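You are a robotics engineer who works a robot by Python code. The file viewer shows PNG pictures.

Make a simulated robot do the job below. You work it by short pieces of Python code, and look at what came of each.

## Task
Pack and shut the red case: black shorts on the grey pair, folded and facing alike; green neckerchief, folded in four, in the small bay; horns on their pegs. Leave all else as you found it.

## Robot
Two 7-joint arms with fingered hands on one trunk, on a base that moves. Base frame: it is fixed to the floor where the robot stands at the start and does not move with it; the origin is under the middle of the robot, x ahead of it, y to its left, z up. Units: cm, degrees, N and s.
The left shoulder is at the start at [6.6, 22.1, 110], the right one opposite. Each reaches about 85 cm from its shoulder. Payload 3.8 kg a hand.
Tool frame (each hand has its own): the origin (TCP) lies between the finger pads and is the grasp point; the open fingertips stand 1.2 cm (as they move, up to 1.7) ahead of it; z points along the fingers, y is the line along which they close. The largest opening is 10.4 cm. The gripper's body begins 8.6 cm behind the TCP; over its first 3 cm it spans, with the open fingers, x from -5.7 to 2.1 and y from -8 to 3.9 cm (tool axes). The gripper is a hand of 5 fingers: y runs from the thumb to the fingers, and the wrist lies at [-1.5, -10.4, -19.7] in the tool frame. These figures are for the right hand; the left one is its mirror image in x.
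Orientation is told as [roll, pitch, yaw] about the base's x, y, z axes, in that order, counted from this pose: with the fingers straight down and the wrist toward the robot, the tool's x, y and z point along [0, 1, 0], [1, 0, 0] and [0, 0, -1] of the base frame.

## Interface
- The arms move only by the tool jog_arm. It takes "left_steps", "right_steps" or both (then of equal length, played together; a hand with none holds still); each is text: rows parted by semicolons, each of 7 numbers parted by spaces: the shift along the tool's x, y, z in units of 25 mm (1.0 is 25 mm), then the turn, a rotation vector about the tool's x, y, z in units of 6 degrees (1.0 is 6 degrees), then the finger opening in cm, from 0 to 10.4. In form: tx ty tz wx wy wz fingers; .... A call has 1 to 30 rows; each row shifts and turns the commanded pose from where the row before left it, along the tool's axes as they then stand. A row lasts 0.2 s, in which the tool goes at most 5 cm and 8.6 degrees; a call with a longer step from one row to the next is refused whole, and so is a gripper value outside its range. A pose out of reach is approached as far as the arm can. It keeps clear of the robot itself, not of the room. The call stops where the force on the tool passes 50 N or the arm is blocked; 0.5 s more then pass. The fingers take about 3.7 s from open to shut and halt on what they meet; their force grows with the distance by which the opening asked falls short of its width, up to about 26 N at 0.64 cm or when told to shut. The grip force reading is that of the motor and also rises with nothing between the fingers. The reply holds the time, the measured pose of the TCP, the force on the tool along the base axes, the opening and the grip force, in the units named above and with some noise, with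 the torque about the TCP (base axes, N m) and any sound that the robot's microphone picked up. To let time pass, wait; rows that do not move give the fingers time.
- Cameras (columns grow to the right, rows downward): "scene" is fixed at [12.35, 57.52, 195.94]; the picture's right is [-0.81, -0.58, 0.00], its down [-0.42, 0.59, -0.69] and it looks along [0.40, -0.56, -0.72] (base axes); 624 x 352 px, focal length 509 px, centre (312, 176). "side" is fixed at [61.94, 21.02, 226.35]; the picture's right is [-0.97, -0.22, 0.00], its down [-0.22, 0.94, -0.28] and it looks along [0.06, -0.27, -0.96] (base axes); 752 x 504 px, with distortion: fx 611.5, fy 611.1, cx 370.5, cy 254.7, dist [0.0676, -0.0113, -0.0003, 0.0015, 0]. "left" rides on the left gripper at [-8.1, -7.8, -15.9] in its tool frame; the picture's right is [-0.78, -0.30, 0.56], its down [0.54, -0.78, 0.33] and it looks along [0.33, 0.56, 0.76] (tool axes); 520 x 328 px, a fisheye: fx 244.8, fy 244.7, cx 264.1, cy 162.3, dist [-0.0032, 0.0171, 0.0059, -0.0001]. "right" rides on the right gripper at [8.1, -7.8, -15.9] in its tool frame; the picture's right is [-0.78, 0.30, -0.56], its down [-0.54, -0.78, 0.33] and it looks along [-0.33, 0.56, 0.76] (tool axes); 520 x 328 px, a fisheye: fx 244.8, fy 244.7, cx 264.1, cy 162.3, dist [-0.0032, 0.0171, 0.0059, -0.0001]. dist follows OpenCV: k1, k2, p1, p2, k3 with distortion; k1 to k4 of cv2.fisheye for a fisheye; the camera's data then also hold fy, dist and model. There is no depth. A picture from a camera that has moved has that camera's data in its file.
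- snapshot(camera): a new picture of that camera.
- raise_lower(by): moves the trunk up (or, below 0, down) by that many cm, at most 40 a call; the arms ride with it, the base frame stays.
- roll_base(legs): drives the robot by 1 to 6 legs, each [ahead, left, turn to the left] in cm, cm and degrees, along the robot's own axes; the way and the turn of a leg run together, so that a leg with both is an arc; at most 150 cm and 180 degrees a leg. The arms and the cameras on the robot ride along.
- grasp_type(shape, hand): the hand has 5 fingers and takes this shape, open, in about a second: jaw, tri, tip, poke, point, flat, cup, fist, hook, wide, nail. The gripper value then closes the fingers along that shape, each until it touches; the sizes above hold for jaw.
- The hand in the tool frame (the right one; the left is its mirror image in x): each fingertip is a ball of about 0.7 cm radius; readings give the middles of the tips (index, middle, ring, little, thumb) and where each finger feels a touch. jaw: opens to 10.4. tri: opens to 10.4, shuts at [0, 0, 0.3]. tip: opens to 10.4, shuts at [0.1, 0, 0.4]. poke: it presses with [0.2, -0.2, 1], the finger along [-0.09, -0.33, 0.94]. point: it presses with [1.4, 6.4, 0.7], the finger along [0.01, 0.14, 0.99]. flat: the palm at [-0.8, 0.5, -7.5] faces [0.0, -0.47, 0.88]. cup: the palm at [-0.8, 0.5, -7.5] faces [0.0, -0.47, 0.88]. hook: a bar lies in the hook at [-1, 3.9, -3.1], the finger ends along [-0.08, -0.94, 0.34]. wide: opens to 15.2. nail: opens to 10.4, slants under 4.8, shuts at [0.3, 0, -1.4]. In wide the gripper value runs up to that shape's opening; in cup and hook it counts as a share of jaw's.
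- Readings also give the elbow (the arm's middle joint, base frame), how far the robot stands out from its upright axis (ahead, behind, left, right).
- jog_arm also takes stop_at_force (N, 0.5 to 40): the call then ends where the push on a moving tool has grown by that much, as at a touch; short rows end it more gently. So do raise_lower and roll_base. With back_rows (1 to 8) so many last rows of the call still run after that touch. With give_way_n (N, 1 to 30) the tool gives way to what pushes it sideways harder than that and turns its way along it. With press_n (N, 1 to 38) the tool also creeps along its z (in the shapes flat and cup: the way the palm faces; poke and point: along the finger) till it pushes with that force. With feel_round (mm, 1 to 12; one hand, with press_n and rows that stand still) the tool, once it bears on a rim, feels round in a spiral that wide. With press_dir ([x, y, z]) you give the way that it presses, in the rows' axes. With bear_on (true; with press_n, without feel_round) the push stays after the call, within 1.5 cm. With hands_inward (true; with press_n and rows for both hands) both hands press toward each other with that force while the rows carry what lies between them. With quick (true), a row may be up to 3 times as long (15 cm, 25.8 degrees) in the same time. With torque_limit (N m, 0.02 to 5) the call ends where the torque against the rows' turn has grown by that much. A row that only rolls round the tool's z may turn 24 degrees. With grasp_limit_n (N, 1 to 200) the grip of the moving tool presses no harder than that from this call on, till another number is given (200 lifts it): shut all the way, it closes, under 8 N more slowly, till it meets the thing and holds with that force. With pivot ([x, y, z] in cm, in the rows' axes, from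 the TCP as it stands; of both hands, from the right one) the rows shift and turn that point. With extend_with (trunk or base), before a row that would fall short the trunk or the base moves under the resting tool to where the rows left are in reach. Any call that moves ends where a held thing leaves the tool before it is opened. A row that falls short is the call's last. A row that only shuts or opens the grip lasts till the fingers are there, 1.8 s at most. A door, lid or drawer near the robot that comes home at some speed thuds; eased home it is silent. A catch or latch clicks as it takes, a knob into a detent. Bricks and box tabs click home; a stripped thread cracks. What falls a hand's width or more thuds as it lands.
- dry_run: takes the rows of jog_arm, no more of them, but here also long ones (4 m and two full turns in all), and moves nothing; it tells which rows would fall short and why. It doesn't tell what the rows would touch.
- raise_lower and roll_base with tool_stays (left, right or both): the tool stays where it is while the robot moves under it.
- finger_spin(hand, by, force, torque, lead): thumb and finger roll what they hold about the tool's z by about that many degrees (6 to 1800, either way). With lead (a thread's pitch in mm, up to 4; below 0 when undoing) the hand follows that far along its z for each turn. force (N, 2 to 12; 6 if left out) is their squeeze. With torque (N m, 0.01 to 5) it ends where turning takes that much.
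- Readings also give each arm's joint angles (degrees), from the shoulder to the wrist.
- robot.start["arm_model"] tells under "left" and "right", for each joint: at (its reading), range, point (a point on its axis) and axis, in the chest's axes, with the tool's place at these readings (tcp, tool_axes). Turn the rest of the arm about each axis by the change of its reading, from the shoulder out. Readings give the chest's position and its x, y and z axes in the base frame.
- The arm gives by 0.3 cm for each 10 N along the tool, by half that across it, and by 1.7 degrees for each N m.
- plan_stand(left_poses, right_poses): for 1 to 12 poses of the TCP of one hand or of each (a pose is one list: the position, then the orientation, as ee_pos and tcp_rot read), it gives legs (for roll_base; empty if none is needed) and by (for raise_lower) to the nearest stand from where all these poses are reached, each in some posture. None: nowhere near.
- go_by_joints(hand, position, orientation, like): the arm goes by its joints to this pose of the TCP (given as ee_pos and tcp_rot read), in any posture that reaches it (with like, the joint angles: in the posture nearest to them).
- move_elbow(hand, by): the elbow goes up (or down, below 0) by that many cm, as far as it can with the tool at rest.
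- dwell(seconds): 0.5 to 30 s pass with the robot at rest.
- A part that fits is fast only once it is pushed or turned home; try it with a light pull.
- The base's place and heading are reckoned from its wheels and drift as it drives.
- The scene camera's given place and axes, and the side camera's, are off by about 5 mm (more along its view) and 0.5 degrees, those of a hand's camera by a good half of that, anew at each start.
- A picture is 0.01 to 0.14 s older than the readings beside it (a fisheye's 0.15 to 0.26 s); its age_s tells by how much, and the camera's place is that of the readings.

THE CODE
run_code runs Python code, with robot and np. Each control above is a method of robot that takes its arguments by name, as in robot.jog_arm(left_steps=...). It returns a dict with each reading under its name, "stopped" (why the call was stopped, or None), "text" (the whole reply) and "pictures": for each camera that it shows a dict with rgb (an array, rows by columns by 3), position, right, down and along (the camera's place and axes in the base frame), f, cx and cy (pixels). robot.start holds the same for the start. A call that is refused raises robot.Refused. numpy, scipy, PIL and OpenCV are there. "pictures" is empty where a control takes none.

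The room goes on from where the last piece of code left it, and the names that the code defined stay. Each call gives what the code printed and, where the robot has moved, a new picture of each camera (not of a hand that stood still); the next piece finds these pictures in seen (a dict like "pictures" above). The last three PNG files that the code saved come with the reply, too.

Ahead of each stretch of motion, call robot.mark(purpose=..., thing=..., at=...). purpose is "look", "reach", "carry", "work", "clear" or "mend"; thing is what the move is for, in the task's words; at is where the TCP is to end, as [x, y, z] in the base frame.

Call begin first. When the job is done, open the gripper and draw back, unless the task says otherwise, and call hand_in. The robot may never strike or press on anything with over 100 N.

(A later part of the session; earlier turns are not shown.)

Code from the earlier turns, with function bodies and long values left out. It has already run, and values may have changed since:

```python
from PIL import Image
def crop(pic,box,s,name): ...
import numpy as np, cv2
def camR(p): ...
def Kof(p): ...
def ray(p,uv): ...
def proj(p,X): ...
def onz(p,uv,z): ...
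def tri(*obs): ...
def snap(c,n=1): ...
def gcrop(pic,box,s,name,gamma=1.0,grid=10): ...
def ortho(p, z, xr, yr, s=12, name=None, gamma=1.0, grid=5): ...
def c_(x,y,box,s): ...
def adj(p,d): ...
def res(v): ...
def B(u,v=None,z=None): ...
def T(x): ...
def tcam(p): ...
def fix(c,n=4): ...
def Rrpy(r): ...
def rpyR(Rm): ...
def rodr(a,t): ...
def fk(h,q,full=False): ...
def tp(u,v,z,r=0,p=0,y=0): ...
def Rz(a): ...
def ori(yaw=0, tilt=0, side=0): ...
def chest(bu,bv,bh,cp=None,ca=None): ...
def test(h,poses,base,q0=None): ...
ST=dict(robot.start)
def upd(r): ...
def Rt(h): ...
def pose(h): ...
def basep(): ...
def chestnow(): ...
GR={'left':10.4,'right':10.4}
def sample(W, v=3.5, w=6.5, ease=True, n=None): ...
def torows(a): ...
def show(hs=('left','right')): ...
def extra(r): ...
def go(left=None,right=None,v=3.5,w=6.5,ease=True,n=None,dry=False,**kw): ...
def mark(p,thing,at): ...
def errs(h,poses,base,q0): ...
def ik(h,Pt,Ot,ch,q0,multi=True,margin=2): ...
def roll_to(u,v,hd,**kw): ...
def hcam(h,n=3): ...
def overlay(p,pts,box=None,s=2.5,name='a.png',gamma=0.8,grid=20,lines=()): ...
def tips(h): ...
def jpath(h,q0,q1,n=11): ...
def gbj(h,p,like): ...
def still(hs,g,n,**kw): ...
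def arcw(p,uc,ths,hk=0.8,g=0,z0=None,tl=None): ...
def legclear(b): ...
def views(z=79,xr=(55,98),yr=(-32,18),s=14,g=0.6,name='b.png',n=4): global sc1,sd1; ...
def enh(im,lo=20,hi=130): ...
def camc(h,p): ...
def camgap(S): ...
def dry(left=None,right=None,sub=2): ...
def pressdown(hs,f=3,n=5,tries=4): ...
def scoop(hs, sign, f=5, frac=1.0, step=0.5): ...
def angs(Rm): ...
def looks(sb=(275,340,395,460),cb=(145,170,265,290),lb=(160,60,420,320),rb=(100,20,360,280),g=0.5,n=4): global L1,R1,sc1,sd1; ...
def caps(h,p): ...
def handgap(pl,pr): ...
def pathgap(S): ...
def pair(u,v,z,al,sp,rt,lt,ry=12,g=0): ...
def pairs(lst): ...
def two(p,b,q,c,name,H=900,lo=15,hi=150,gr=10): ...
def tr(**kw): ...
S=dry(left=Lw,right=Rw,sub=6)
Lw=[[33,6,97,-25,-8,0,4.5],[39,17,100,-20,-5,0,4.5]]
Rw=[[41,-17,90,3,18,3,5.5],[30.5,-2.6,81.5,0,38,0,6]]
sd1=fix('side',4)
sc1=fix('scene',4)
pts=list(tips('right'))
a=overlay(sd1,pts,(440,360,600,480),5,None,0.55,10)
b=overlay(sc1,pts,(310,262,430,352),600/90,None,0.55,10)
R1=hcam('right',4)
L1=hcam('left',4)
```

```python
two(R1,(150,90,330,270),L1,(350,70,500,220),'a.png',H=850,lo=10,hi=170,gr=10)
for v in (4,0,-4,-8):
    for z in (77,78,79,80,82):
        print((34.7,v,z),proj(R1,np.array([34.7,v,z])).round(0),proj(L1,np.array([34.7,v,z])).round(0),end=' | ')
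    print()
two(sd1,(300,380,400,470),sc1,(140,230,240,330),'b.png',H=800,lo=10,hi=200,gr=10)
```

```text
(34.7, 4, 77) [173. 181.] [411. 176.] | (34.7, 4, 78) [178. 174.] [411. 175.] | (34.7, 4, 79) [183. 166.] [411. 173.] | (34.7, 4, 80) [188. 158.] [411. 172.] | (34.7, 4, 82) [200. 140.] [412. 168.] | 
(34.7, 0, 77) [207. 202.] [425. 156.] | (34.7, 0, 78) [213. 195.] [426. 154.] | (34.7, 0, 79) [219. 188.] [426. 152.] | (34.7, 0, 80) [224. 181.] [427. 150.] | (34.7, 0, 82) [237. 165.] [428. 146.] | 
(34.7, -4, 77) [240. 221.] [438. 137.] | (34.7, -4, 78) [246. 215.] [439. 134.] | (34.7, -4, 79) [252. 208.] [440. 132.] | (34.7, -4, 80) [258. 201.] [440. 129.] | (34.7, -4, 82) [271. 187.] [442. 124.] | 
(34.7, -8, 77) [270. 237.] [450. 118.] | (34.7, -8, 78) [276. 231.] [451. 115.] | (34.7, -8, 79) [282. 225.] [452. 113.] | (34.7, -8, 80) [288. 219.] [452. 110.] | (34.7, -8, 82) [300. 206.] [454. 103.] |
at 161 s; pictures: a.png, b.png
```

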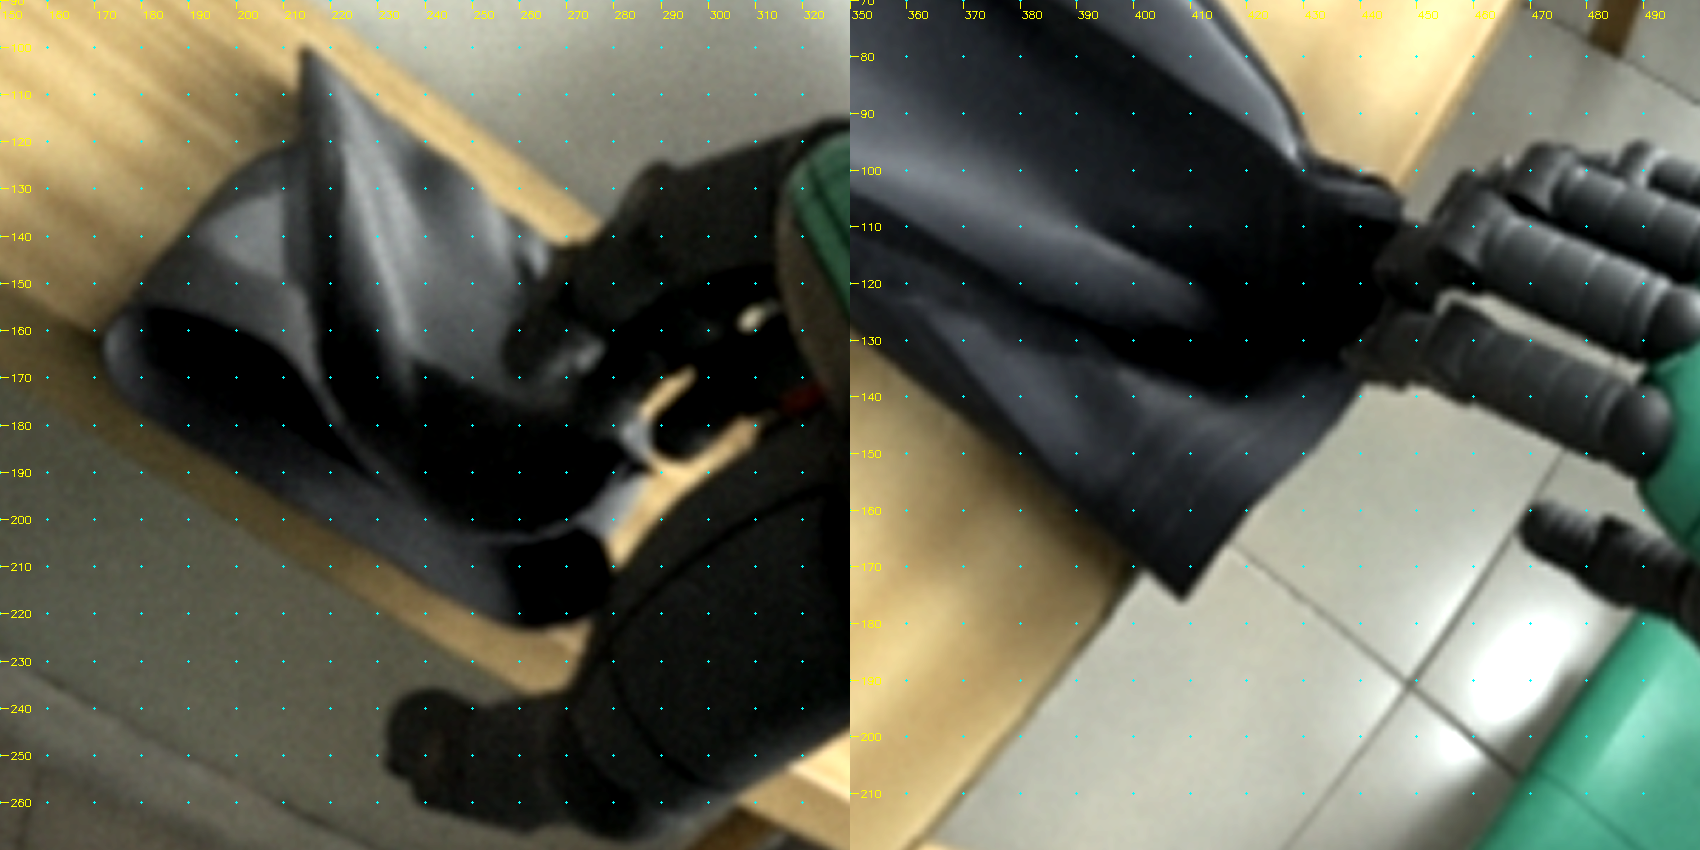

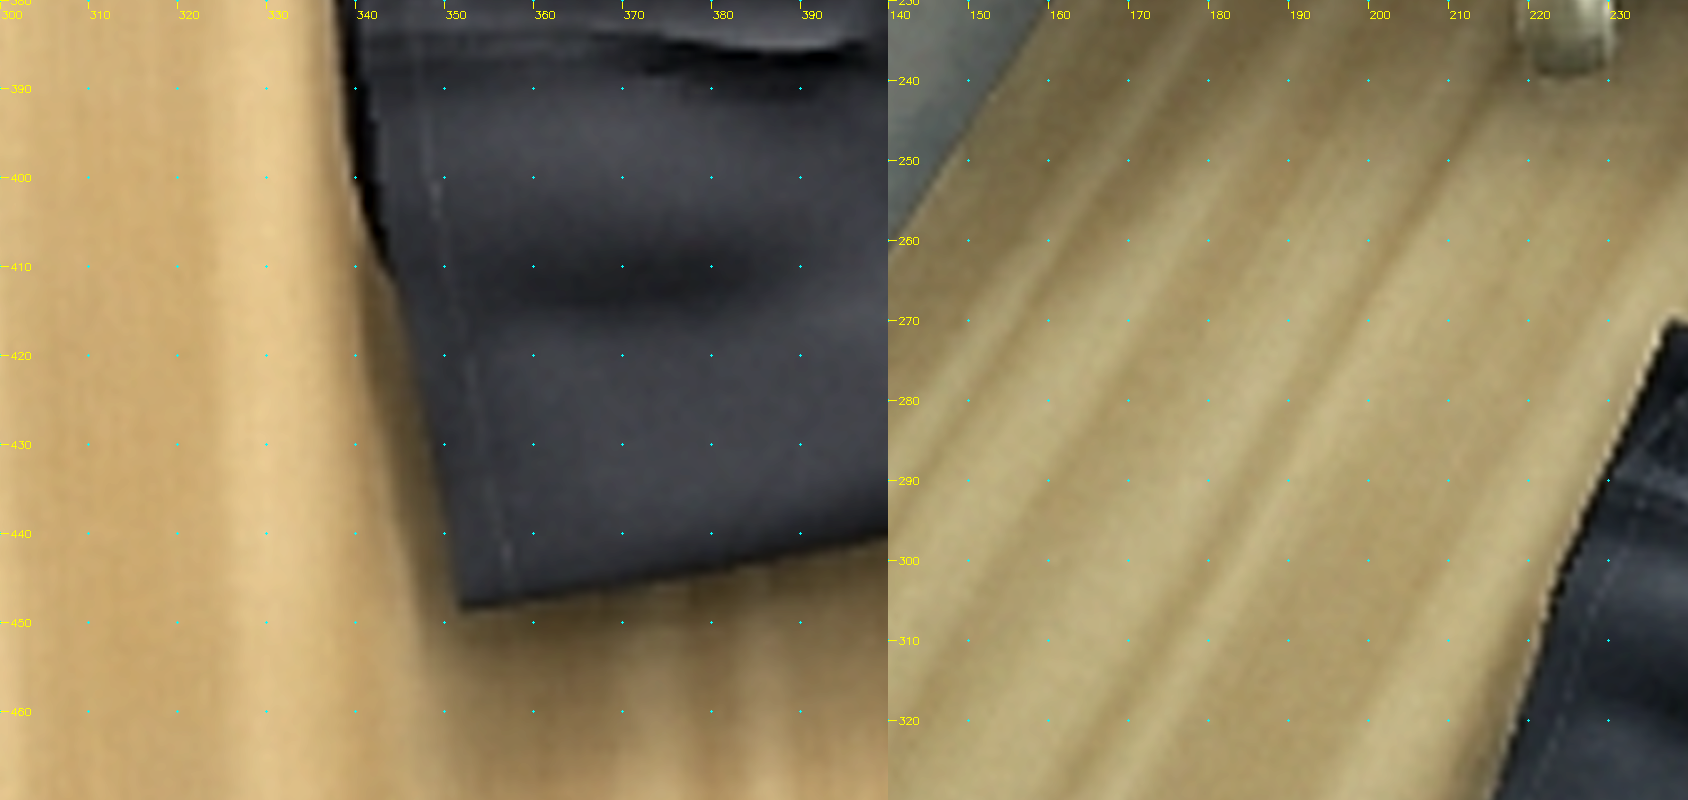

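```python
def tcp_from_thumb(th,yaw,tilt,side,g):
    R=ori(yaw,tilt,side); off=np.array([0,-(g/2+0.78),0.25])
    return list(np.array(th)-R@off)+[yaw,tilt,side,g]
wp=[tcp_from_thumb((31.5,-2.3,76.0),0,38,0,8.5),tcp_from_thumb((35.3,-2.3,75.6),0,38,0,10),tcp_from_thumb((35.6,-2.3,77.5),0,38,0,10),tcp_from_thumb((36.2,-2.3,79.4),0,38,0,9),tcp_from_thumb((38.3,-2.3,78.9),0,38,0,8)]
print(np.round(wp,1))
S=dry(right=wp,sub=3)
```

```text
[[35.3 -2.3 79.3  0.  38.   0.   8.5]
 [39.7 -2.3 79.4  0.  38.   0.  10. ]
 [40.  -2.3 81.3  0.  38.   0.  10. ]
 [40.2 -2.3 82.8  0.  38.   0.   9. ]
 [41.9 -2.3 82.   0.  38.   0.   8. ]]
15 rows: every row is in reach
at 161 s; pictures: scene, side
```

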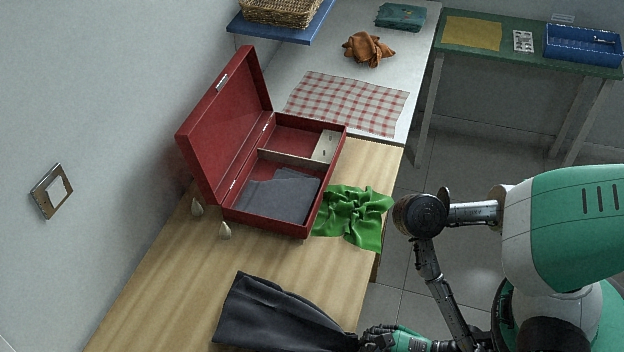

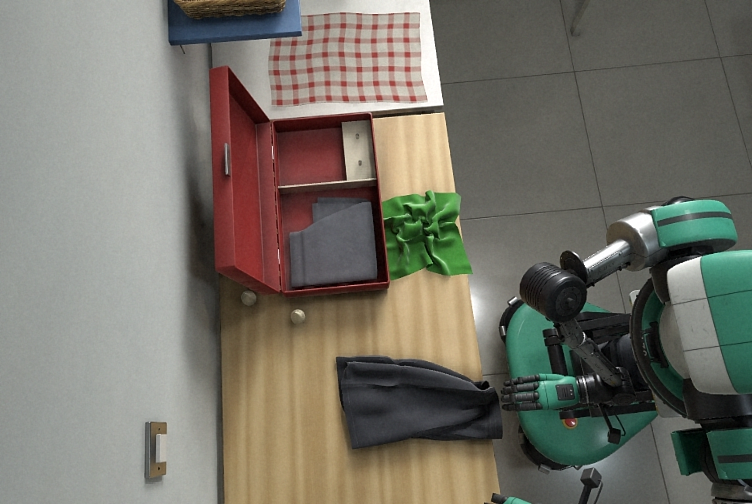

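```python
mark('reach','black shorts',(41.9,-2.3,82))
wp=[tcp_from_thumb((30.0,-2.2,76.4),0,38,0,10),tcp_from_thumb((34.8,-2.0,75.8),0,38,0,10.2),tcp_from_thumb((35.5,-2.0,77.4),0,38,0,10.2),tcp_from_thumb((35.9,-2.0,79.3),0,38,0,9.5)]
r=go(right=wp,v=1.0,w=5,stop_at_force=10)
print(tips('right').round(1))
R1=hcam('right',4); L1=hcam('left',4)
two(R1,(150,70,350,290),L1,(340,50,500,220),'a.png',H=850,lo=10,hi=170,gr=10)
```

```text
| right joints allow a turn about the tool's z of: [50.0, -360.0]
t 166.4 stopped None base [ -6.  -11.3   0.2]
  right [40.11, -1.98, 82.85, 0.4, 37.8, -0.2] w 9.33 gf 0.1 F [-0.3, 0.0, -0.1] q [101.0, 1.0, -120.0, 113.0, 13.0, -105.0, 124.0]
[[44.6 -1.4 85.8]
 [44.8 -3.1 85.9]
 [44.5 -4.8 86.2]
 [43.3 -6.2 87.5]
 [35.8 -2.1 79.1]]
at 166 s; pictures: scene, right, side, a.png
```

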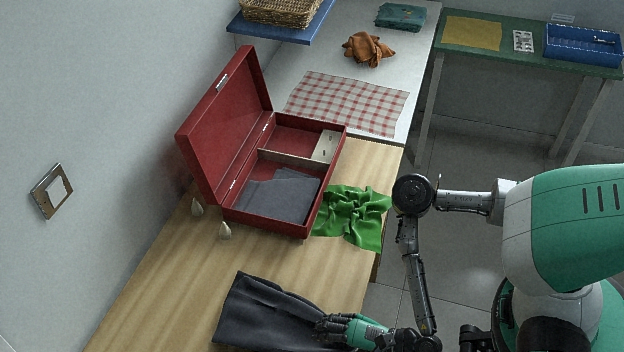

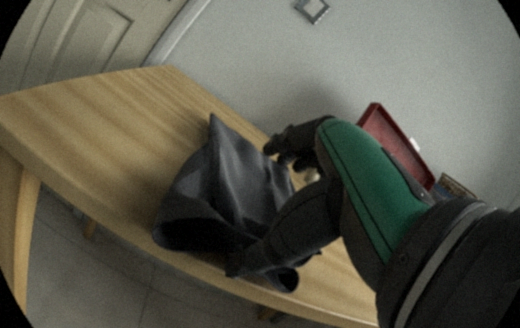

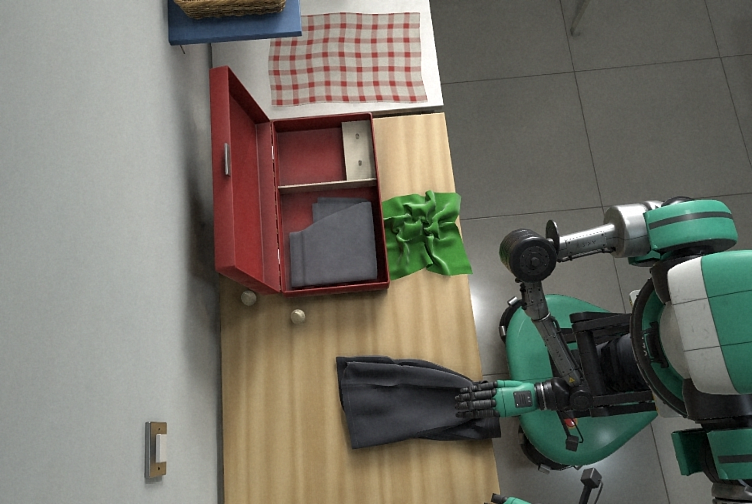

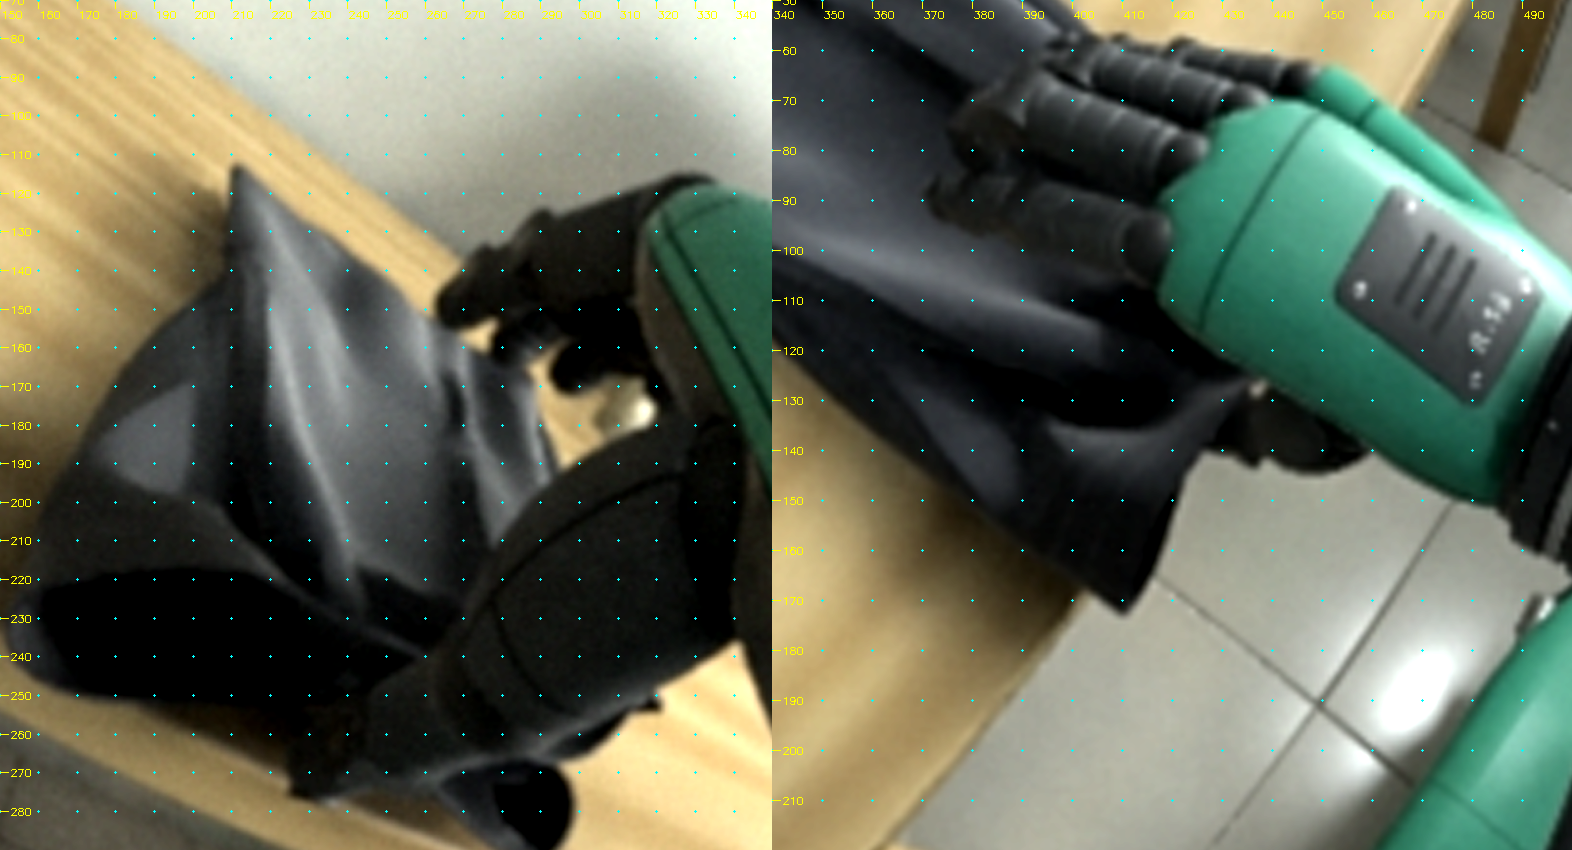

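```python
R1=hcam('right',10); L1=hcam('left',10)
two(R1,(180,200,320,310),L1,(395,100,475,180),'a.png',H=800,lo=5,hi=75,gr=10)
print(proj(R1,tips('right')[4]),proj(L1,tips('right')[4]))
```

```text
[235.09710261 274.91631192] [427.45592594 136.98880288]
at 166 s; pictures: a.png
```

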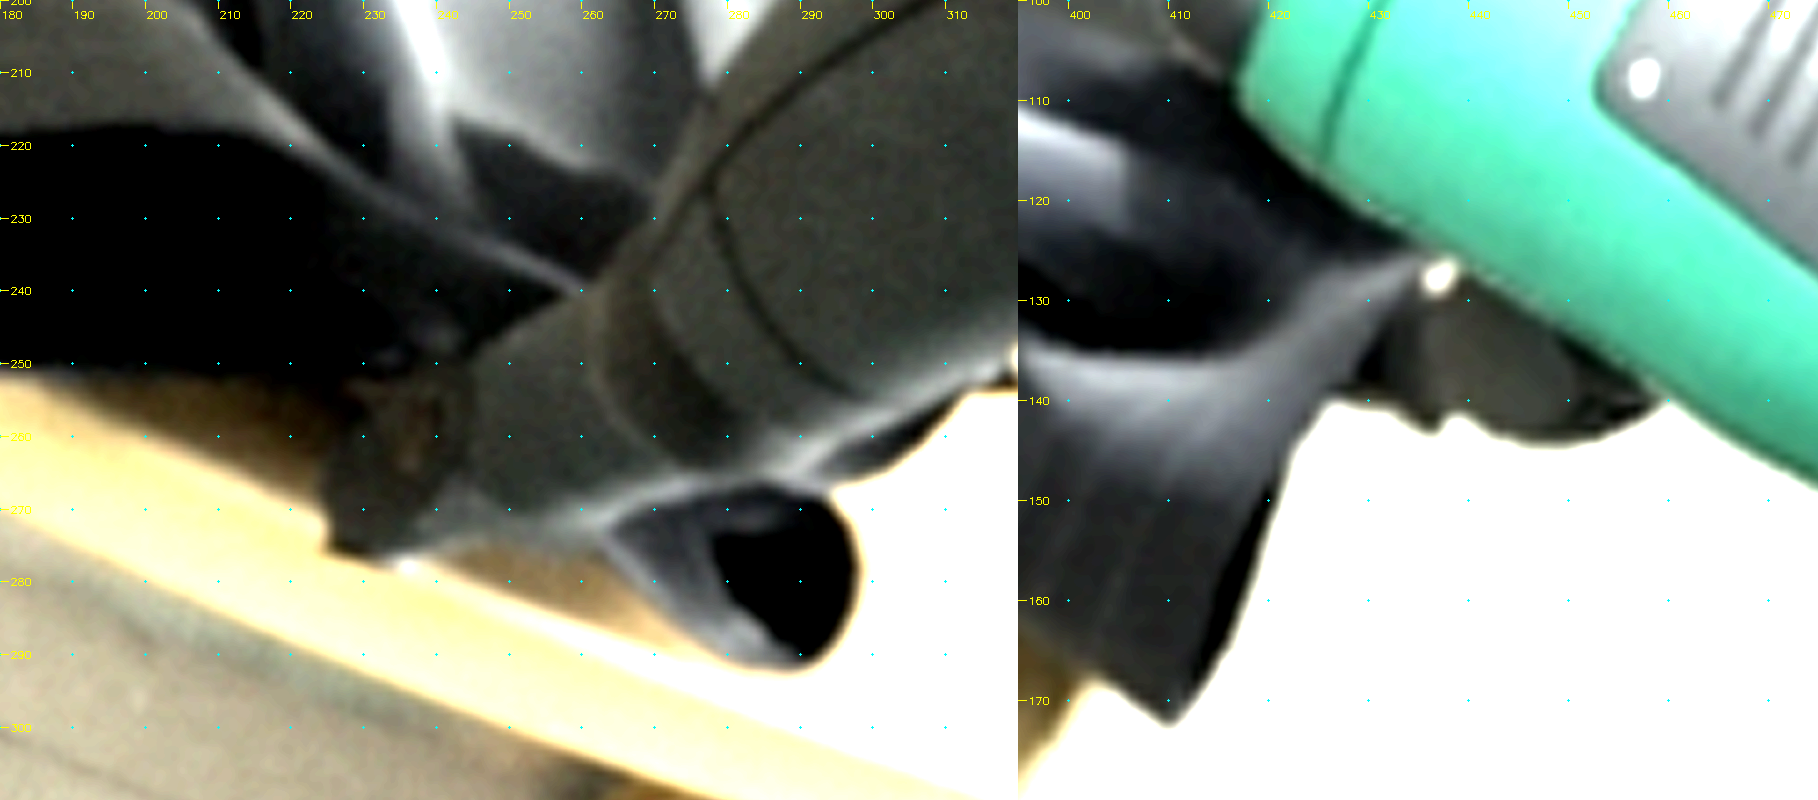

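```python
wp=[tcp_from_thumb((37.3,-2.0,79.3),0,40,0,8.5),tcp_from_thumb((39.2,-2.0,79.0),0,42,0,7.0)]
r=go(right=wp,v=0.7,w=5,stop_at_force=6)
print(tips('right').round(1))
R1=hcam('right',8); L1=hcam('left',8)
two(R1,(150,150,330,320),L1,(370,80,470,180),'a.png',H=850,lo=5,hi=90,gr=10)
print(proj(R1,tips('right')[4]),proj(L1,tips('right')[4]))
views(z=79,xr=(28,78),yr=(-25,12),s=16,name='b.png')
```

```text
| right joints allow a turn about the tool's z of: [20.0, -360.0]
t 168.0 stopped None base [ -6.  -11.3   0.2]
  right [42.13, -2.06, 82.06, -0.4, 41.9, 0.1] w 6.87 gf 0.0 F [-0.6, 0.0, 0.4] q [96.0, 2.0, -120.0, 109.0, 5.0, -105.0, 122.0]
[[45.5 -1.5 84.4]
 [45.5 -3.2 84.6]
 [45.2 -4.9 84.9]
 [44.6 -6.4 85.9]
 [39.5 -2.  79.2]]
[242.06174659 252.15513548] [408.16168132 124.11862217]
at 169 s; pictures: scene, right, side, a.png, b.png
```

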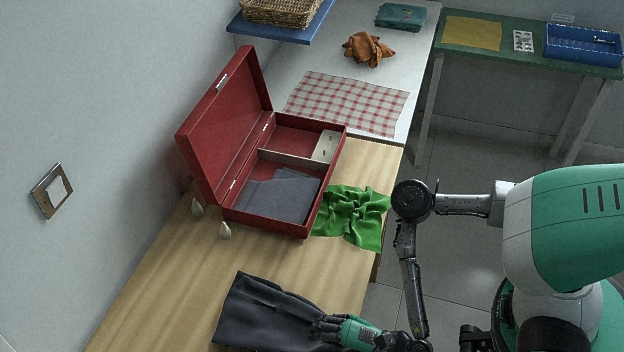

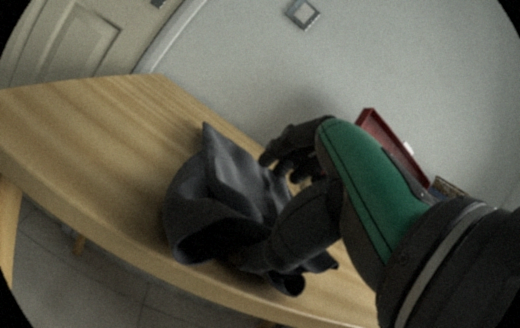

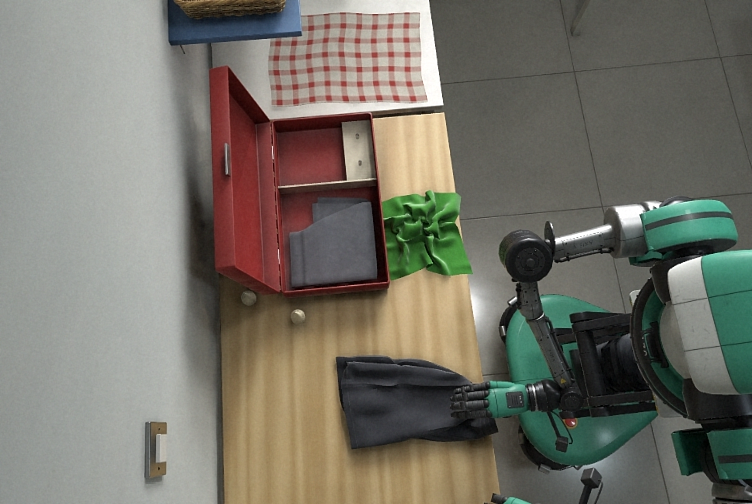

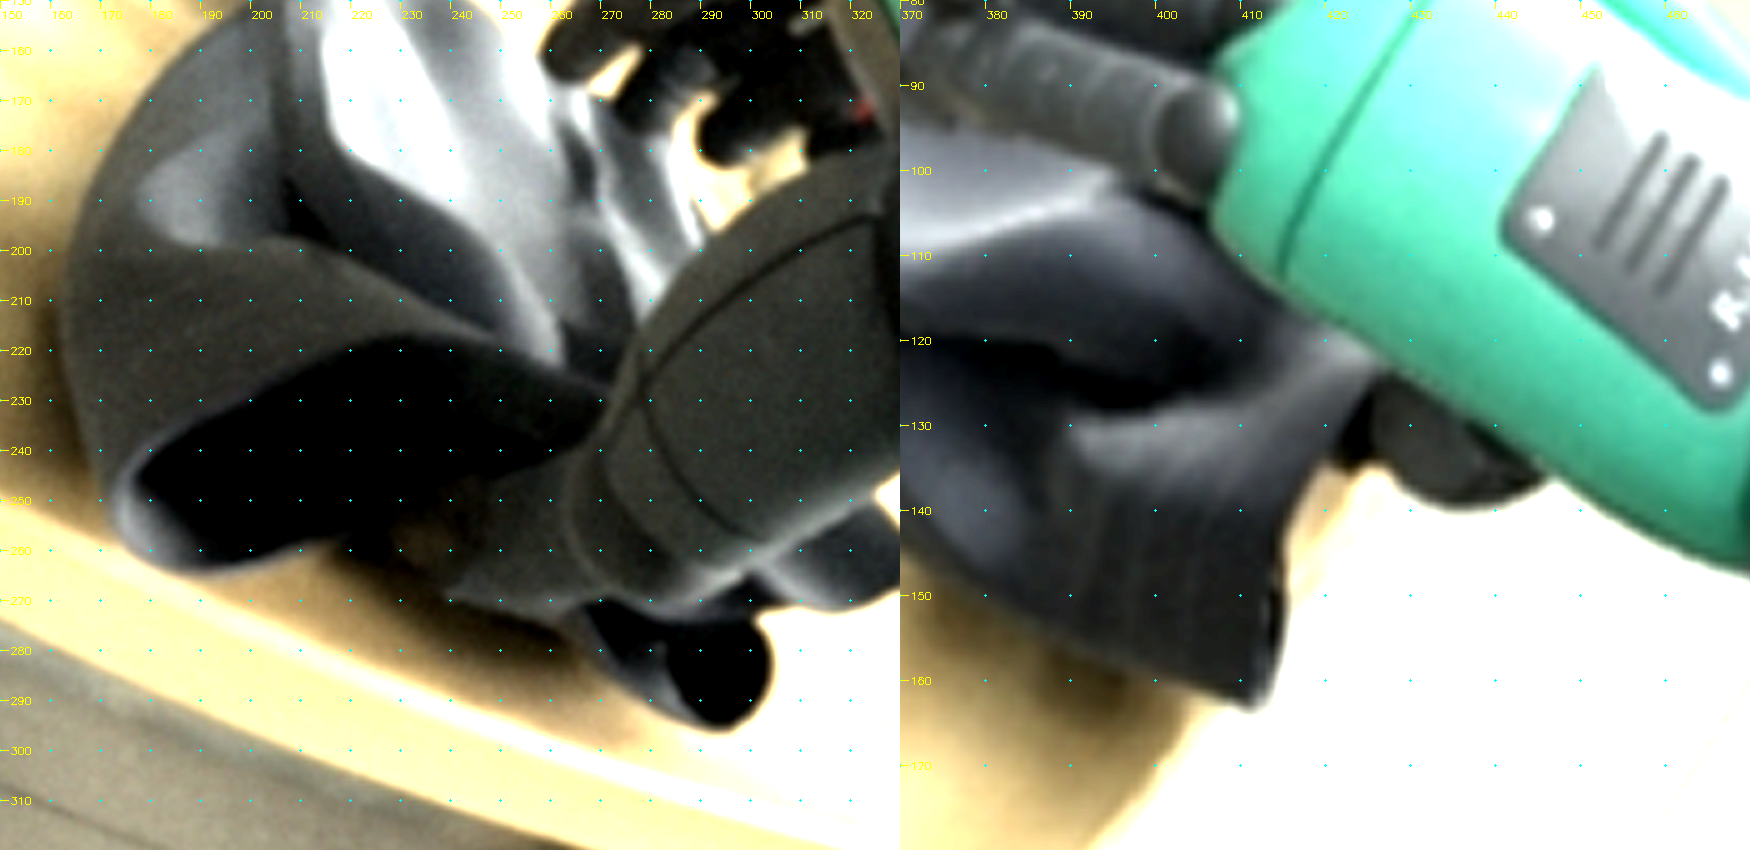

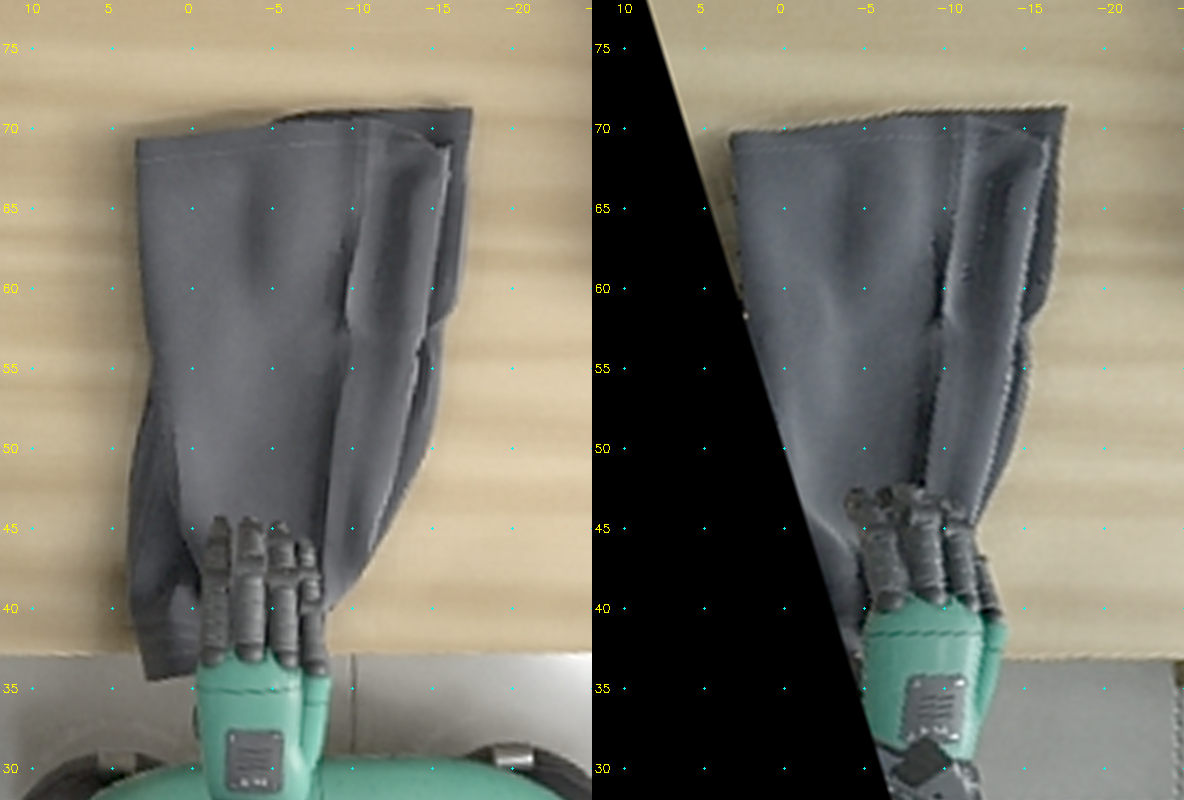

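```python
def close_shift(hs,sign,frac=1.0,step=0.55,**kw):
    if not isinstance(sign,dict): sign={h:sign for h in hs}
    n=int(np.ceil(max(GR[h] for h in hs)/step)); a={}
    for h in hs:
        g=np.linspace(GR[h],0,n+1)
        a[h+'_steps']=';'.join(['0 %.4f 0 0 0 0 %.2f'%(sign[h]*frac*(g[i]-g[i+1])/2/2.5,g[i+1]) for i in range(n)]+['0 0 0 0 0 0 0']*2); GR[h]=0
    r=upd(robot.jog_arm(**a,**kw)); extra(r); show(hs)
    for h in hs: print(np.round(ST[h+'_fingertips'],1).tolist())
    return r
mark('work','black shorts',(40.3,-2,80.5))
r=close_shift(('right',),-1,0.75)
print(r['text'])
R1=hcam('right',8); L1=hcam('left',8)
two(R1,(150,130,330,300),L1,(360,70,470,180),'a.png',H=850,lo=5,hi=90,gr=10)
print(proj(R1,tips('right')[4]),proj(L1,tips('right')[4]))
```

```text
| right joints allow a turn about the tool's z of: [60.0, -130.0]
t 172.6 stopped None base [ -6.  -11.3   0.2]
  right [40.25, -2.04, 80.28, -0.6, 42.2, 0.1] w 0.0 gf 26.0 F [-0.4, 0.0, 0.6] q [75.0, 8.0, -108.0, 109.0, -17.0, -106.0, 105.0]
[[0.8, 0.4, 0.5], [-1.2, 0.4, 0.4], [-2.8, 0.0, 0.0], [-4.4, 0.2, -1.2], [-0.1, -0.9, 0.4]]
time_s: 172.6
left_ee_pos: [32.04, 27.34, 99.99]
left_tcp_rot: [-0.1, 5.0, -1.5]
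left_wrist_force: [0.9, -0.3, 0.5]
left_mean force: [0.76, -0.25, 0.36]
left_wrist_torque: [0.04, 0.16, -0.01]
left_grip_width: 4.44
left_gripper_force: 0.0
left_shape: jaw
left_fingertips: [[-0.51, 2.91, 0.4], [1.1, 2.91, 0.36], [2.76, 3.04, 0.07], [4.29, 3.2, -1.2], [0.06, -2.95, 0.3]]
left_joint angles: [107.6, 84.0, -77.0, 125.0, 89.9, -75.6, 22.4]
left_elbow: [-6.61, 39.2, 111.3]
right_ee_pos: [38.96, 10.25, 80.98]
right_tcp_rot: [0.1, -42.2, 17.9]
right_wrist_force: [-0.4, -0.1, 0.6]
right_mean force: [-0.29, -0.19, 0.49]
right_wrist_torque: [-0.01, 0.03, 0.0]
right_grip_width: 0.0
right_gripper_force: 26.0
right_shape: jaw
right_fingertips: [[0.75, 0.41, 0.52], [-1.21, 0.4, 0.38], [-2.78, 0.01, 0.04], [-4.37, 0.2, -1.15], [-0.12, -0.9, 0.41]]
right_joint angles: [75.3, 8.4, -108.4, 108.8, -17.4, -105.7, 104.7]
right_elbow: [36.4, -24.8, 96.3]
right joints allow a turn about the tool's z of: [60.0, -130.0]
trunk travel left (down, up): [-18.3, 27.4]
robot x, y, heading: [-2.08, -12.59, 18.7]
stands out: [52.0, 37.0, 58.0, 34.0]
chest position: [0.55, -12.04, 110.74]
chest axes: [[0.9288, 0.3149, -0.1954], [-0.3211, 0.947, -0.0001], [0.1851, 0.0628, 0.9807]]
[255.07624917 219.35566772] [407.00061327 122.23469788]
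at 173 s; pictures: scene, right, side, a.png
```

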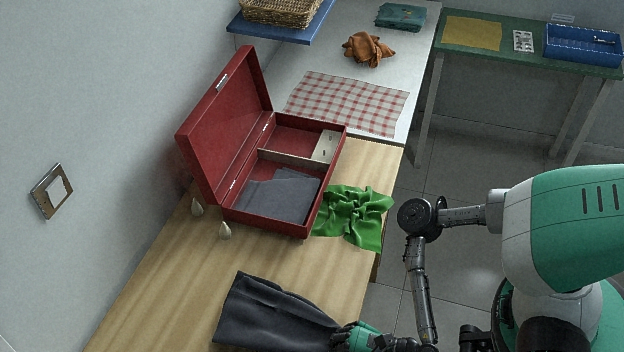

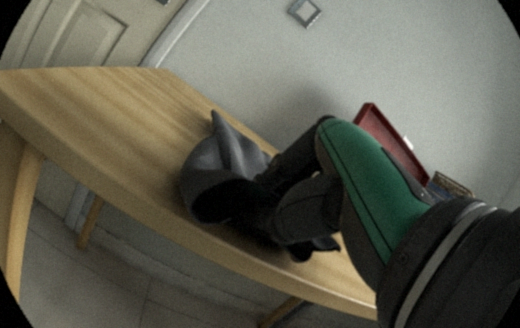

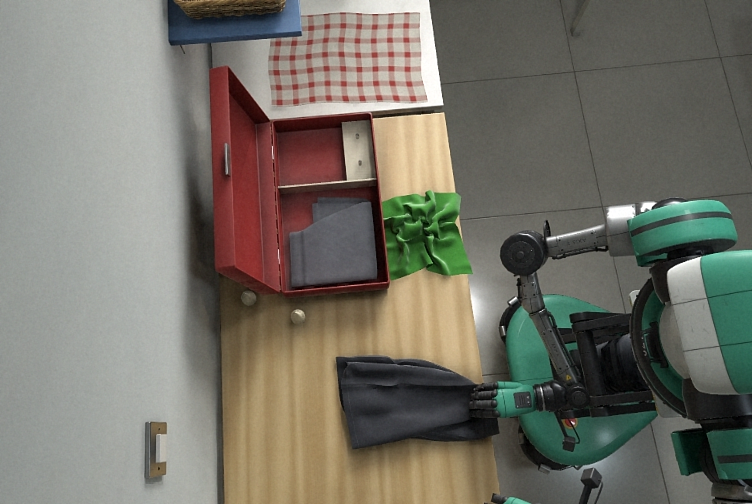

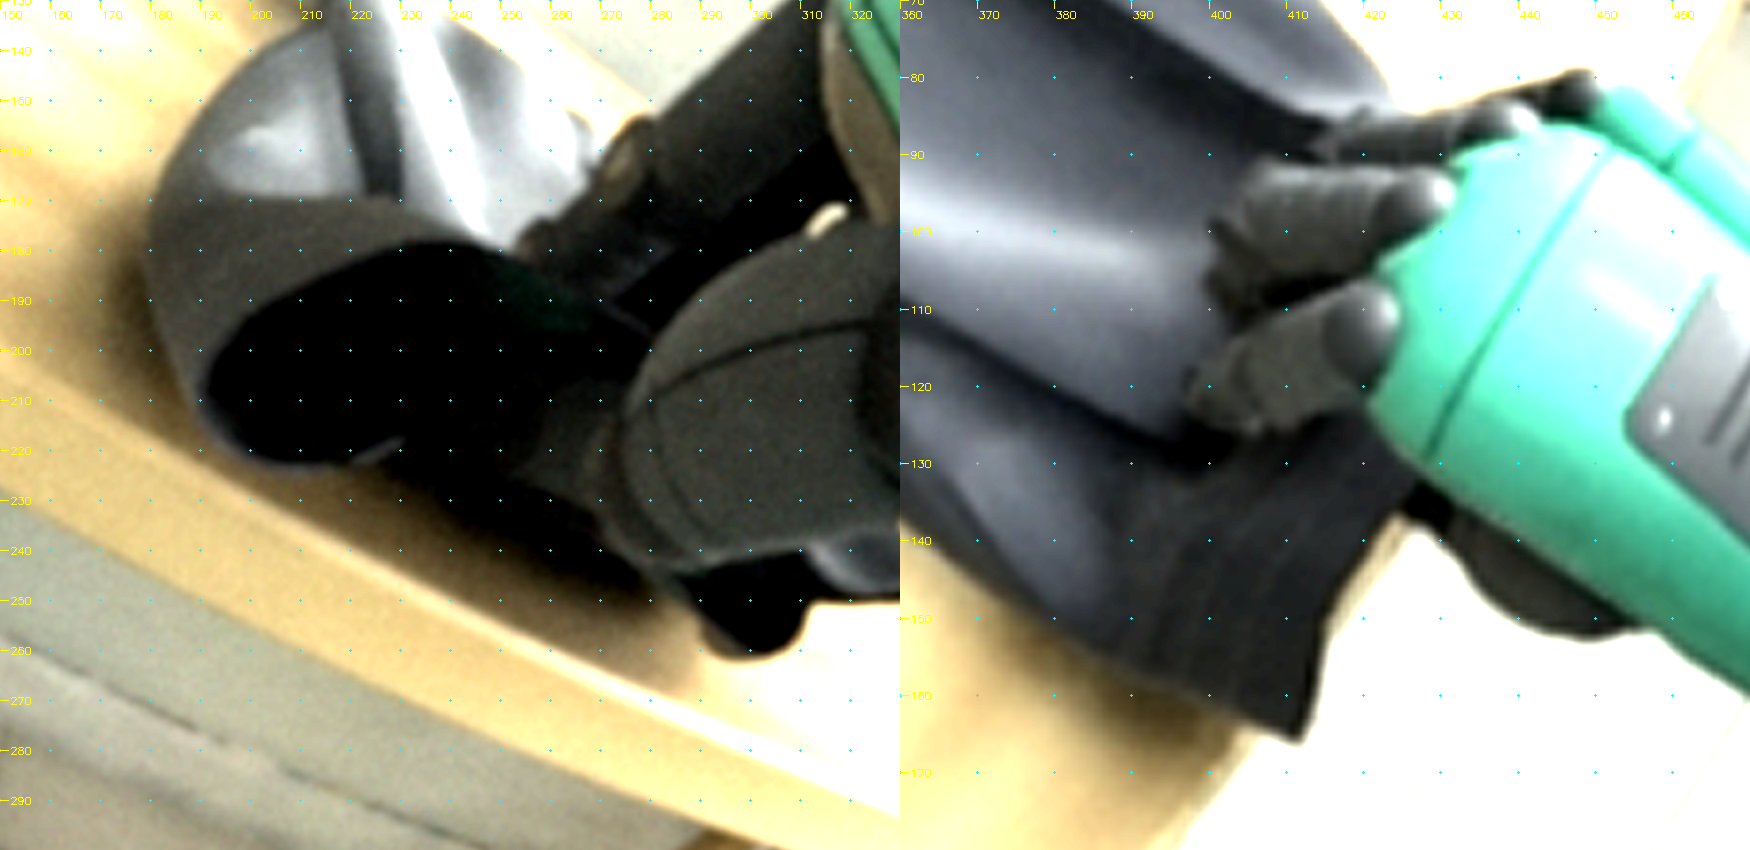

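```python
q0=np.array(ST['right_joint angles'])
P=[[57,-2,94,0,0,0],[64,-2,92,0,-12,0],[70,-2,87,0,-22,0],[73,-2,82.5,0,-25,0],[76,-2,86,0,-25,0],[79,-2,92,0,-15,0]]
for b in [(10,-11.3,0),(12,-11.3,0),(12,-7,0),(12,-7,10),(11,-5,0),(13,-11.3,8)]:
    print(b,errs('right',P,b,q0),legclear(b))
S=dry(right=[[42.5,-2,86,0,34,0,0],[46,-2,90.5,0,22,0,0]],sub=4)
```

```text
(10, -11.3, 0) 0.0(e105,w-97) 0.0(e80,w-81) 0.0(e46,w-81) 0.8(e13,w-74) 3.1(e11,w-73) 2.5(e12,w-70) 7.2532751223154355
(12, -11.3, 0) 0.0(e108,w-96) 0.0(e85,w-82) 0.0(e56,w-81) 0.0(e30,w-78) 1.4(e13,w-76) 0.8(e13,w-73) 5.348831648126533
(12, -7, 0) 0.0(e115,w-93) 0.0(e92,w-81) 0.0(e65,w-80) 0.0(e46,w-79) 0.0(e23,w-80) 0.0(e32,w-78) 3.9698866482558413
(12, -7, 10) 0.0(e124,w-93) 0.0(e103,w-83) 0.0(e79,w-81) 0.0(e65,w-79) 0.0(e54,w-81) 0.0(e57,w-80) 6.486405922529649
(11, -5, 0) 0.0(e116,w-94) 0.0(e93,w-81) 0.0(e65,w-80) 0.0(e45,w-79) 0.0(e21,w-80) 0.0(e31,w-77) 4.044749683231337
(13, -11.3, 8) 0.0(e116,w-91) 0.0(e96,w-83) 0.0(e72,w-81) 0.0(e57,w-80) 0.0(e43,w-82) 0.0(e47,w-80) 6.188311998387792
8 rows: every row is in reach
at 173 s; pictures: scene, side
```

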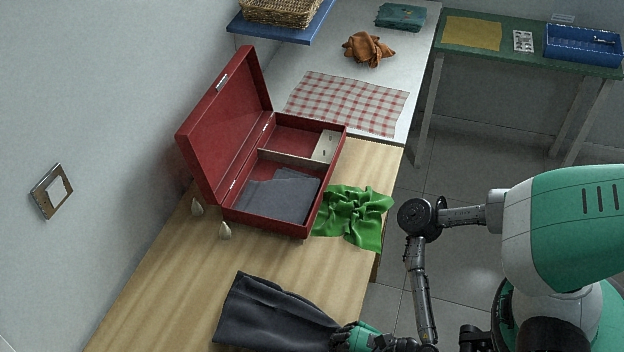

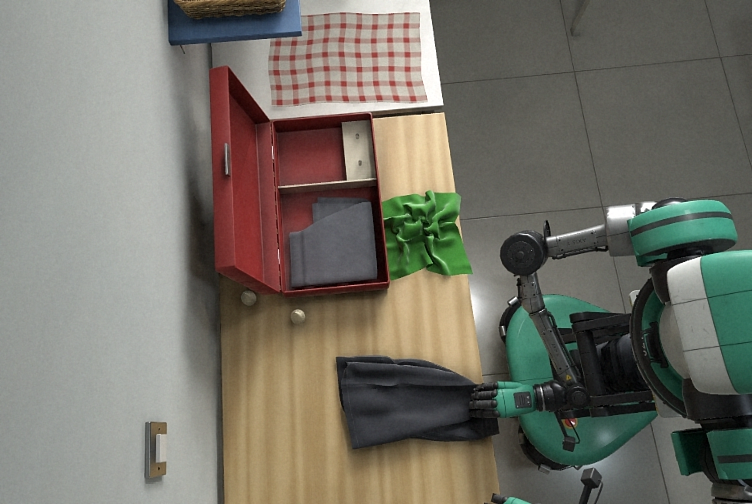

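```python
mark('work','black shorts',(73,-2,82.5))
r=go(right=[[42.5,-2,86,0,32,0,0],[48,-2,92,0,10,0,0]],v=2.2,w=5)
views(z=80,xr=(28,78),yr=(-25,12),s=16,name='b.png')
R1=hcam('right',5); L1=hcam('left',5)
two(R1,(100,60,360,320),L1,(250,0,470,200),'a.png',H=800,lo=5,hi=150,gr=20)
```

```text
| right joints allow a turn about the tool's z of: [90.0, -160.0]
t 174.9 stopped None base [ -6.  -11.3   0.2]
  right [48.03, -1.93, 91.98, 0.3, 9.8, 0.1] w 0.0 gf 25.7 F [-0.2, 0.2, -0.5] q [86.0, 10.0, -75.0, 99.0, 29.0, -96.0, 76.0]
at 175 s; pictures: scene, right, side, b.png, a.png
```

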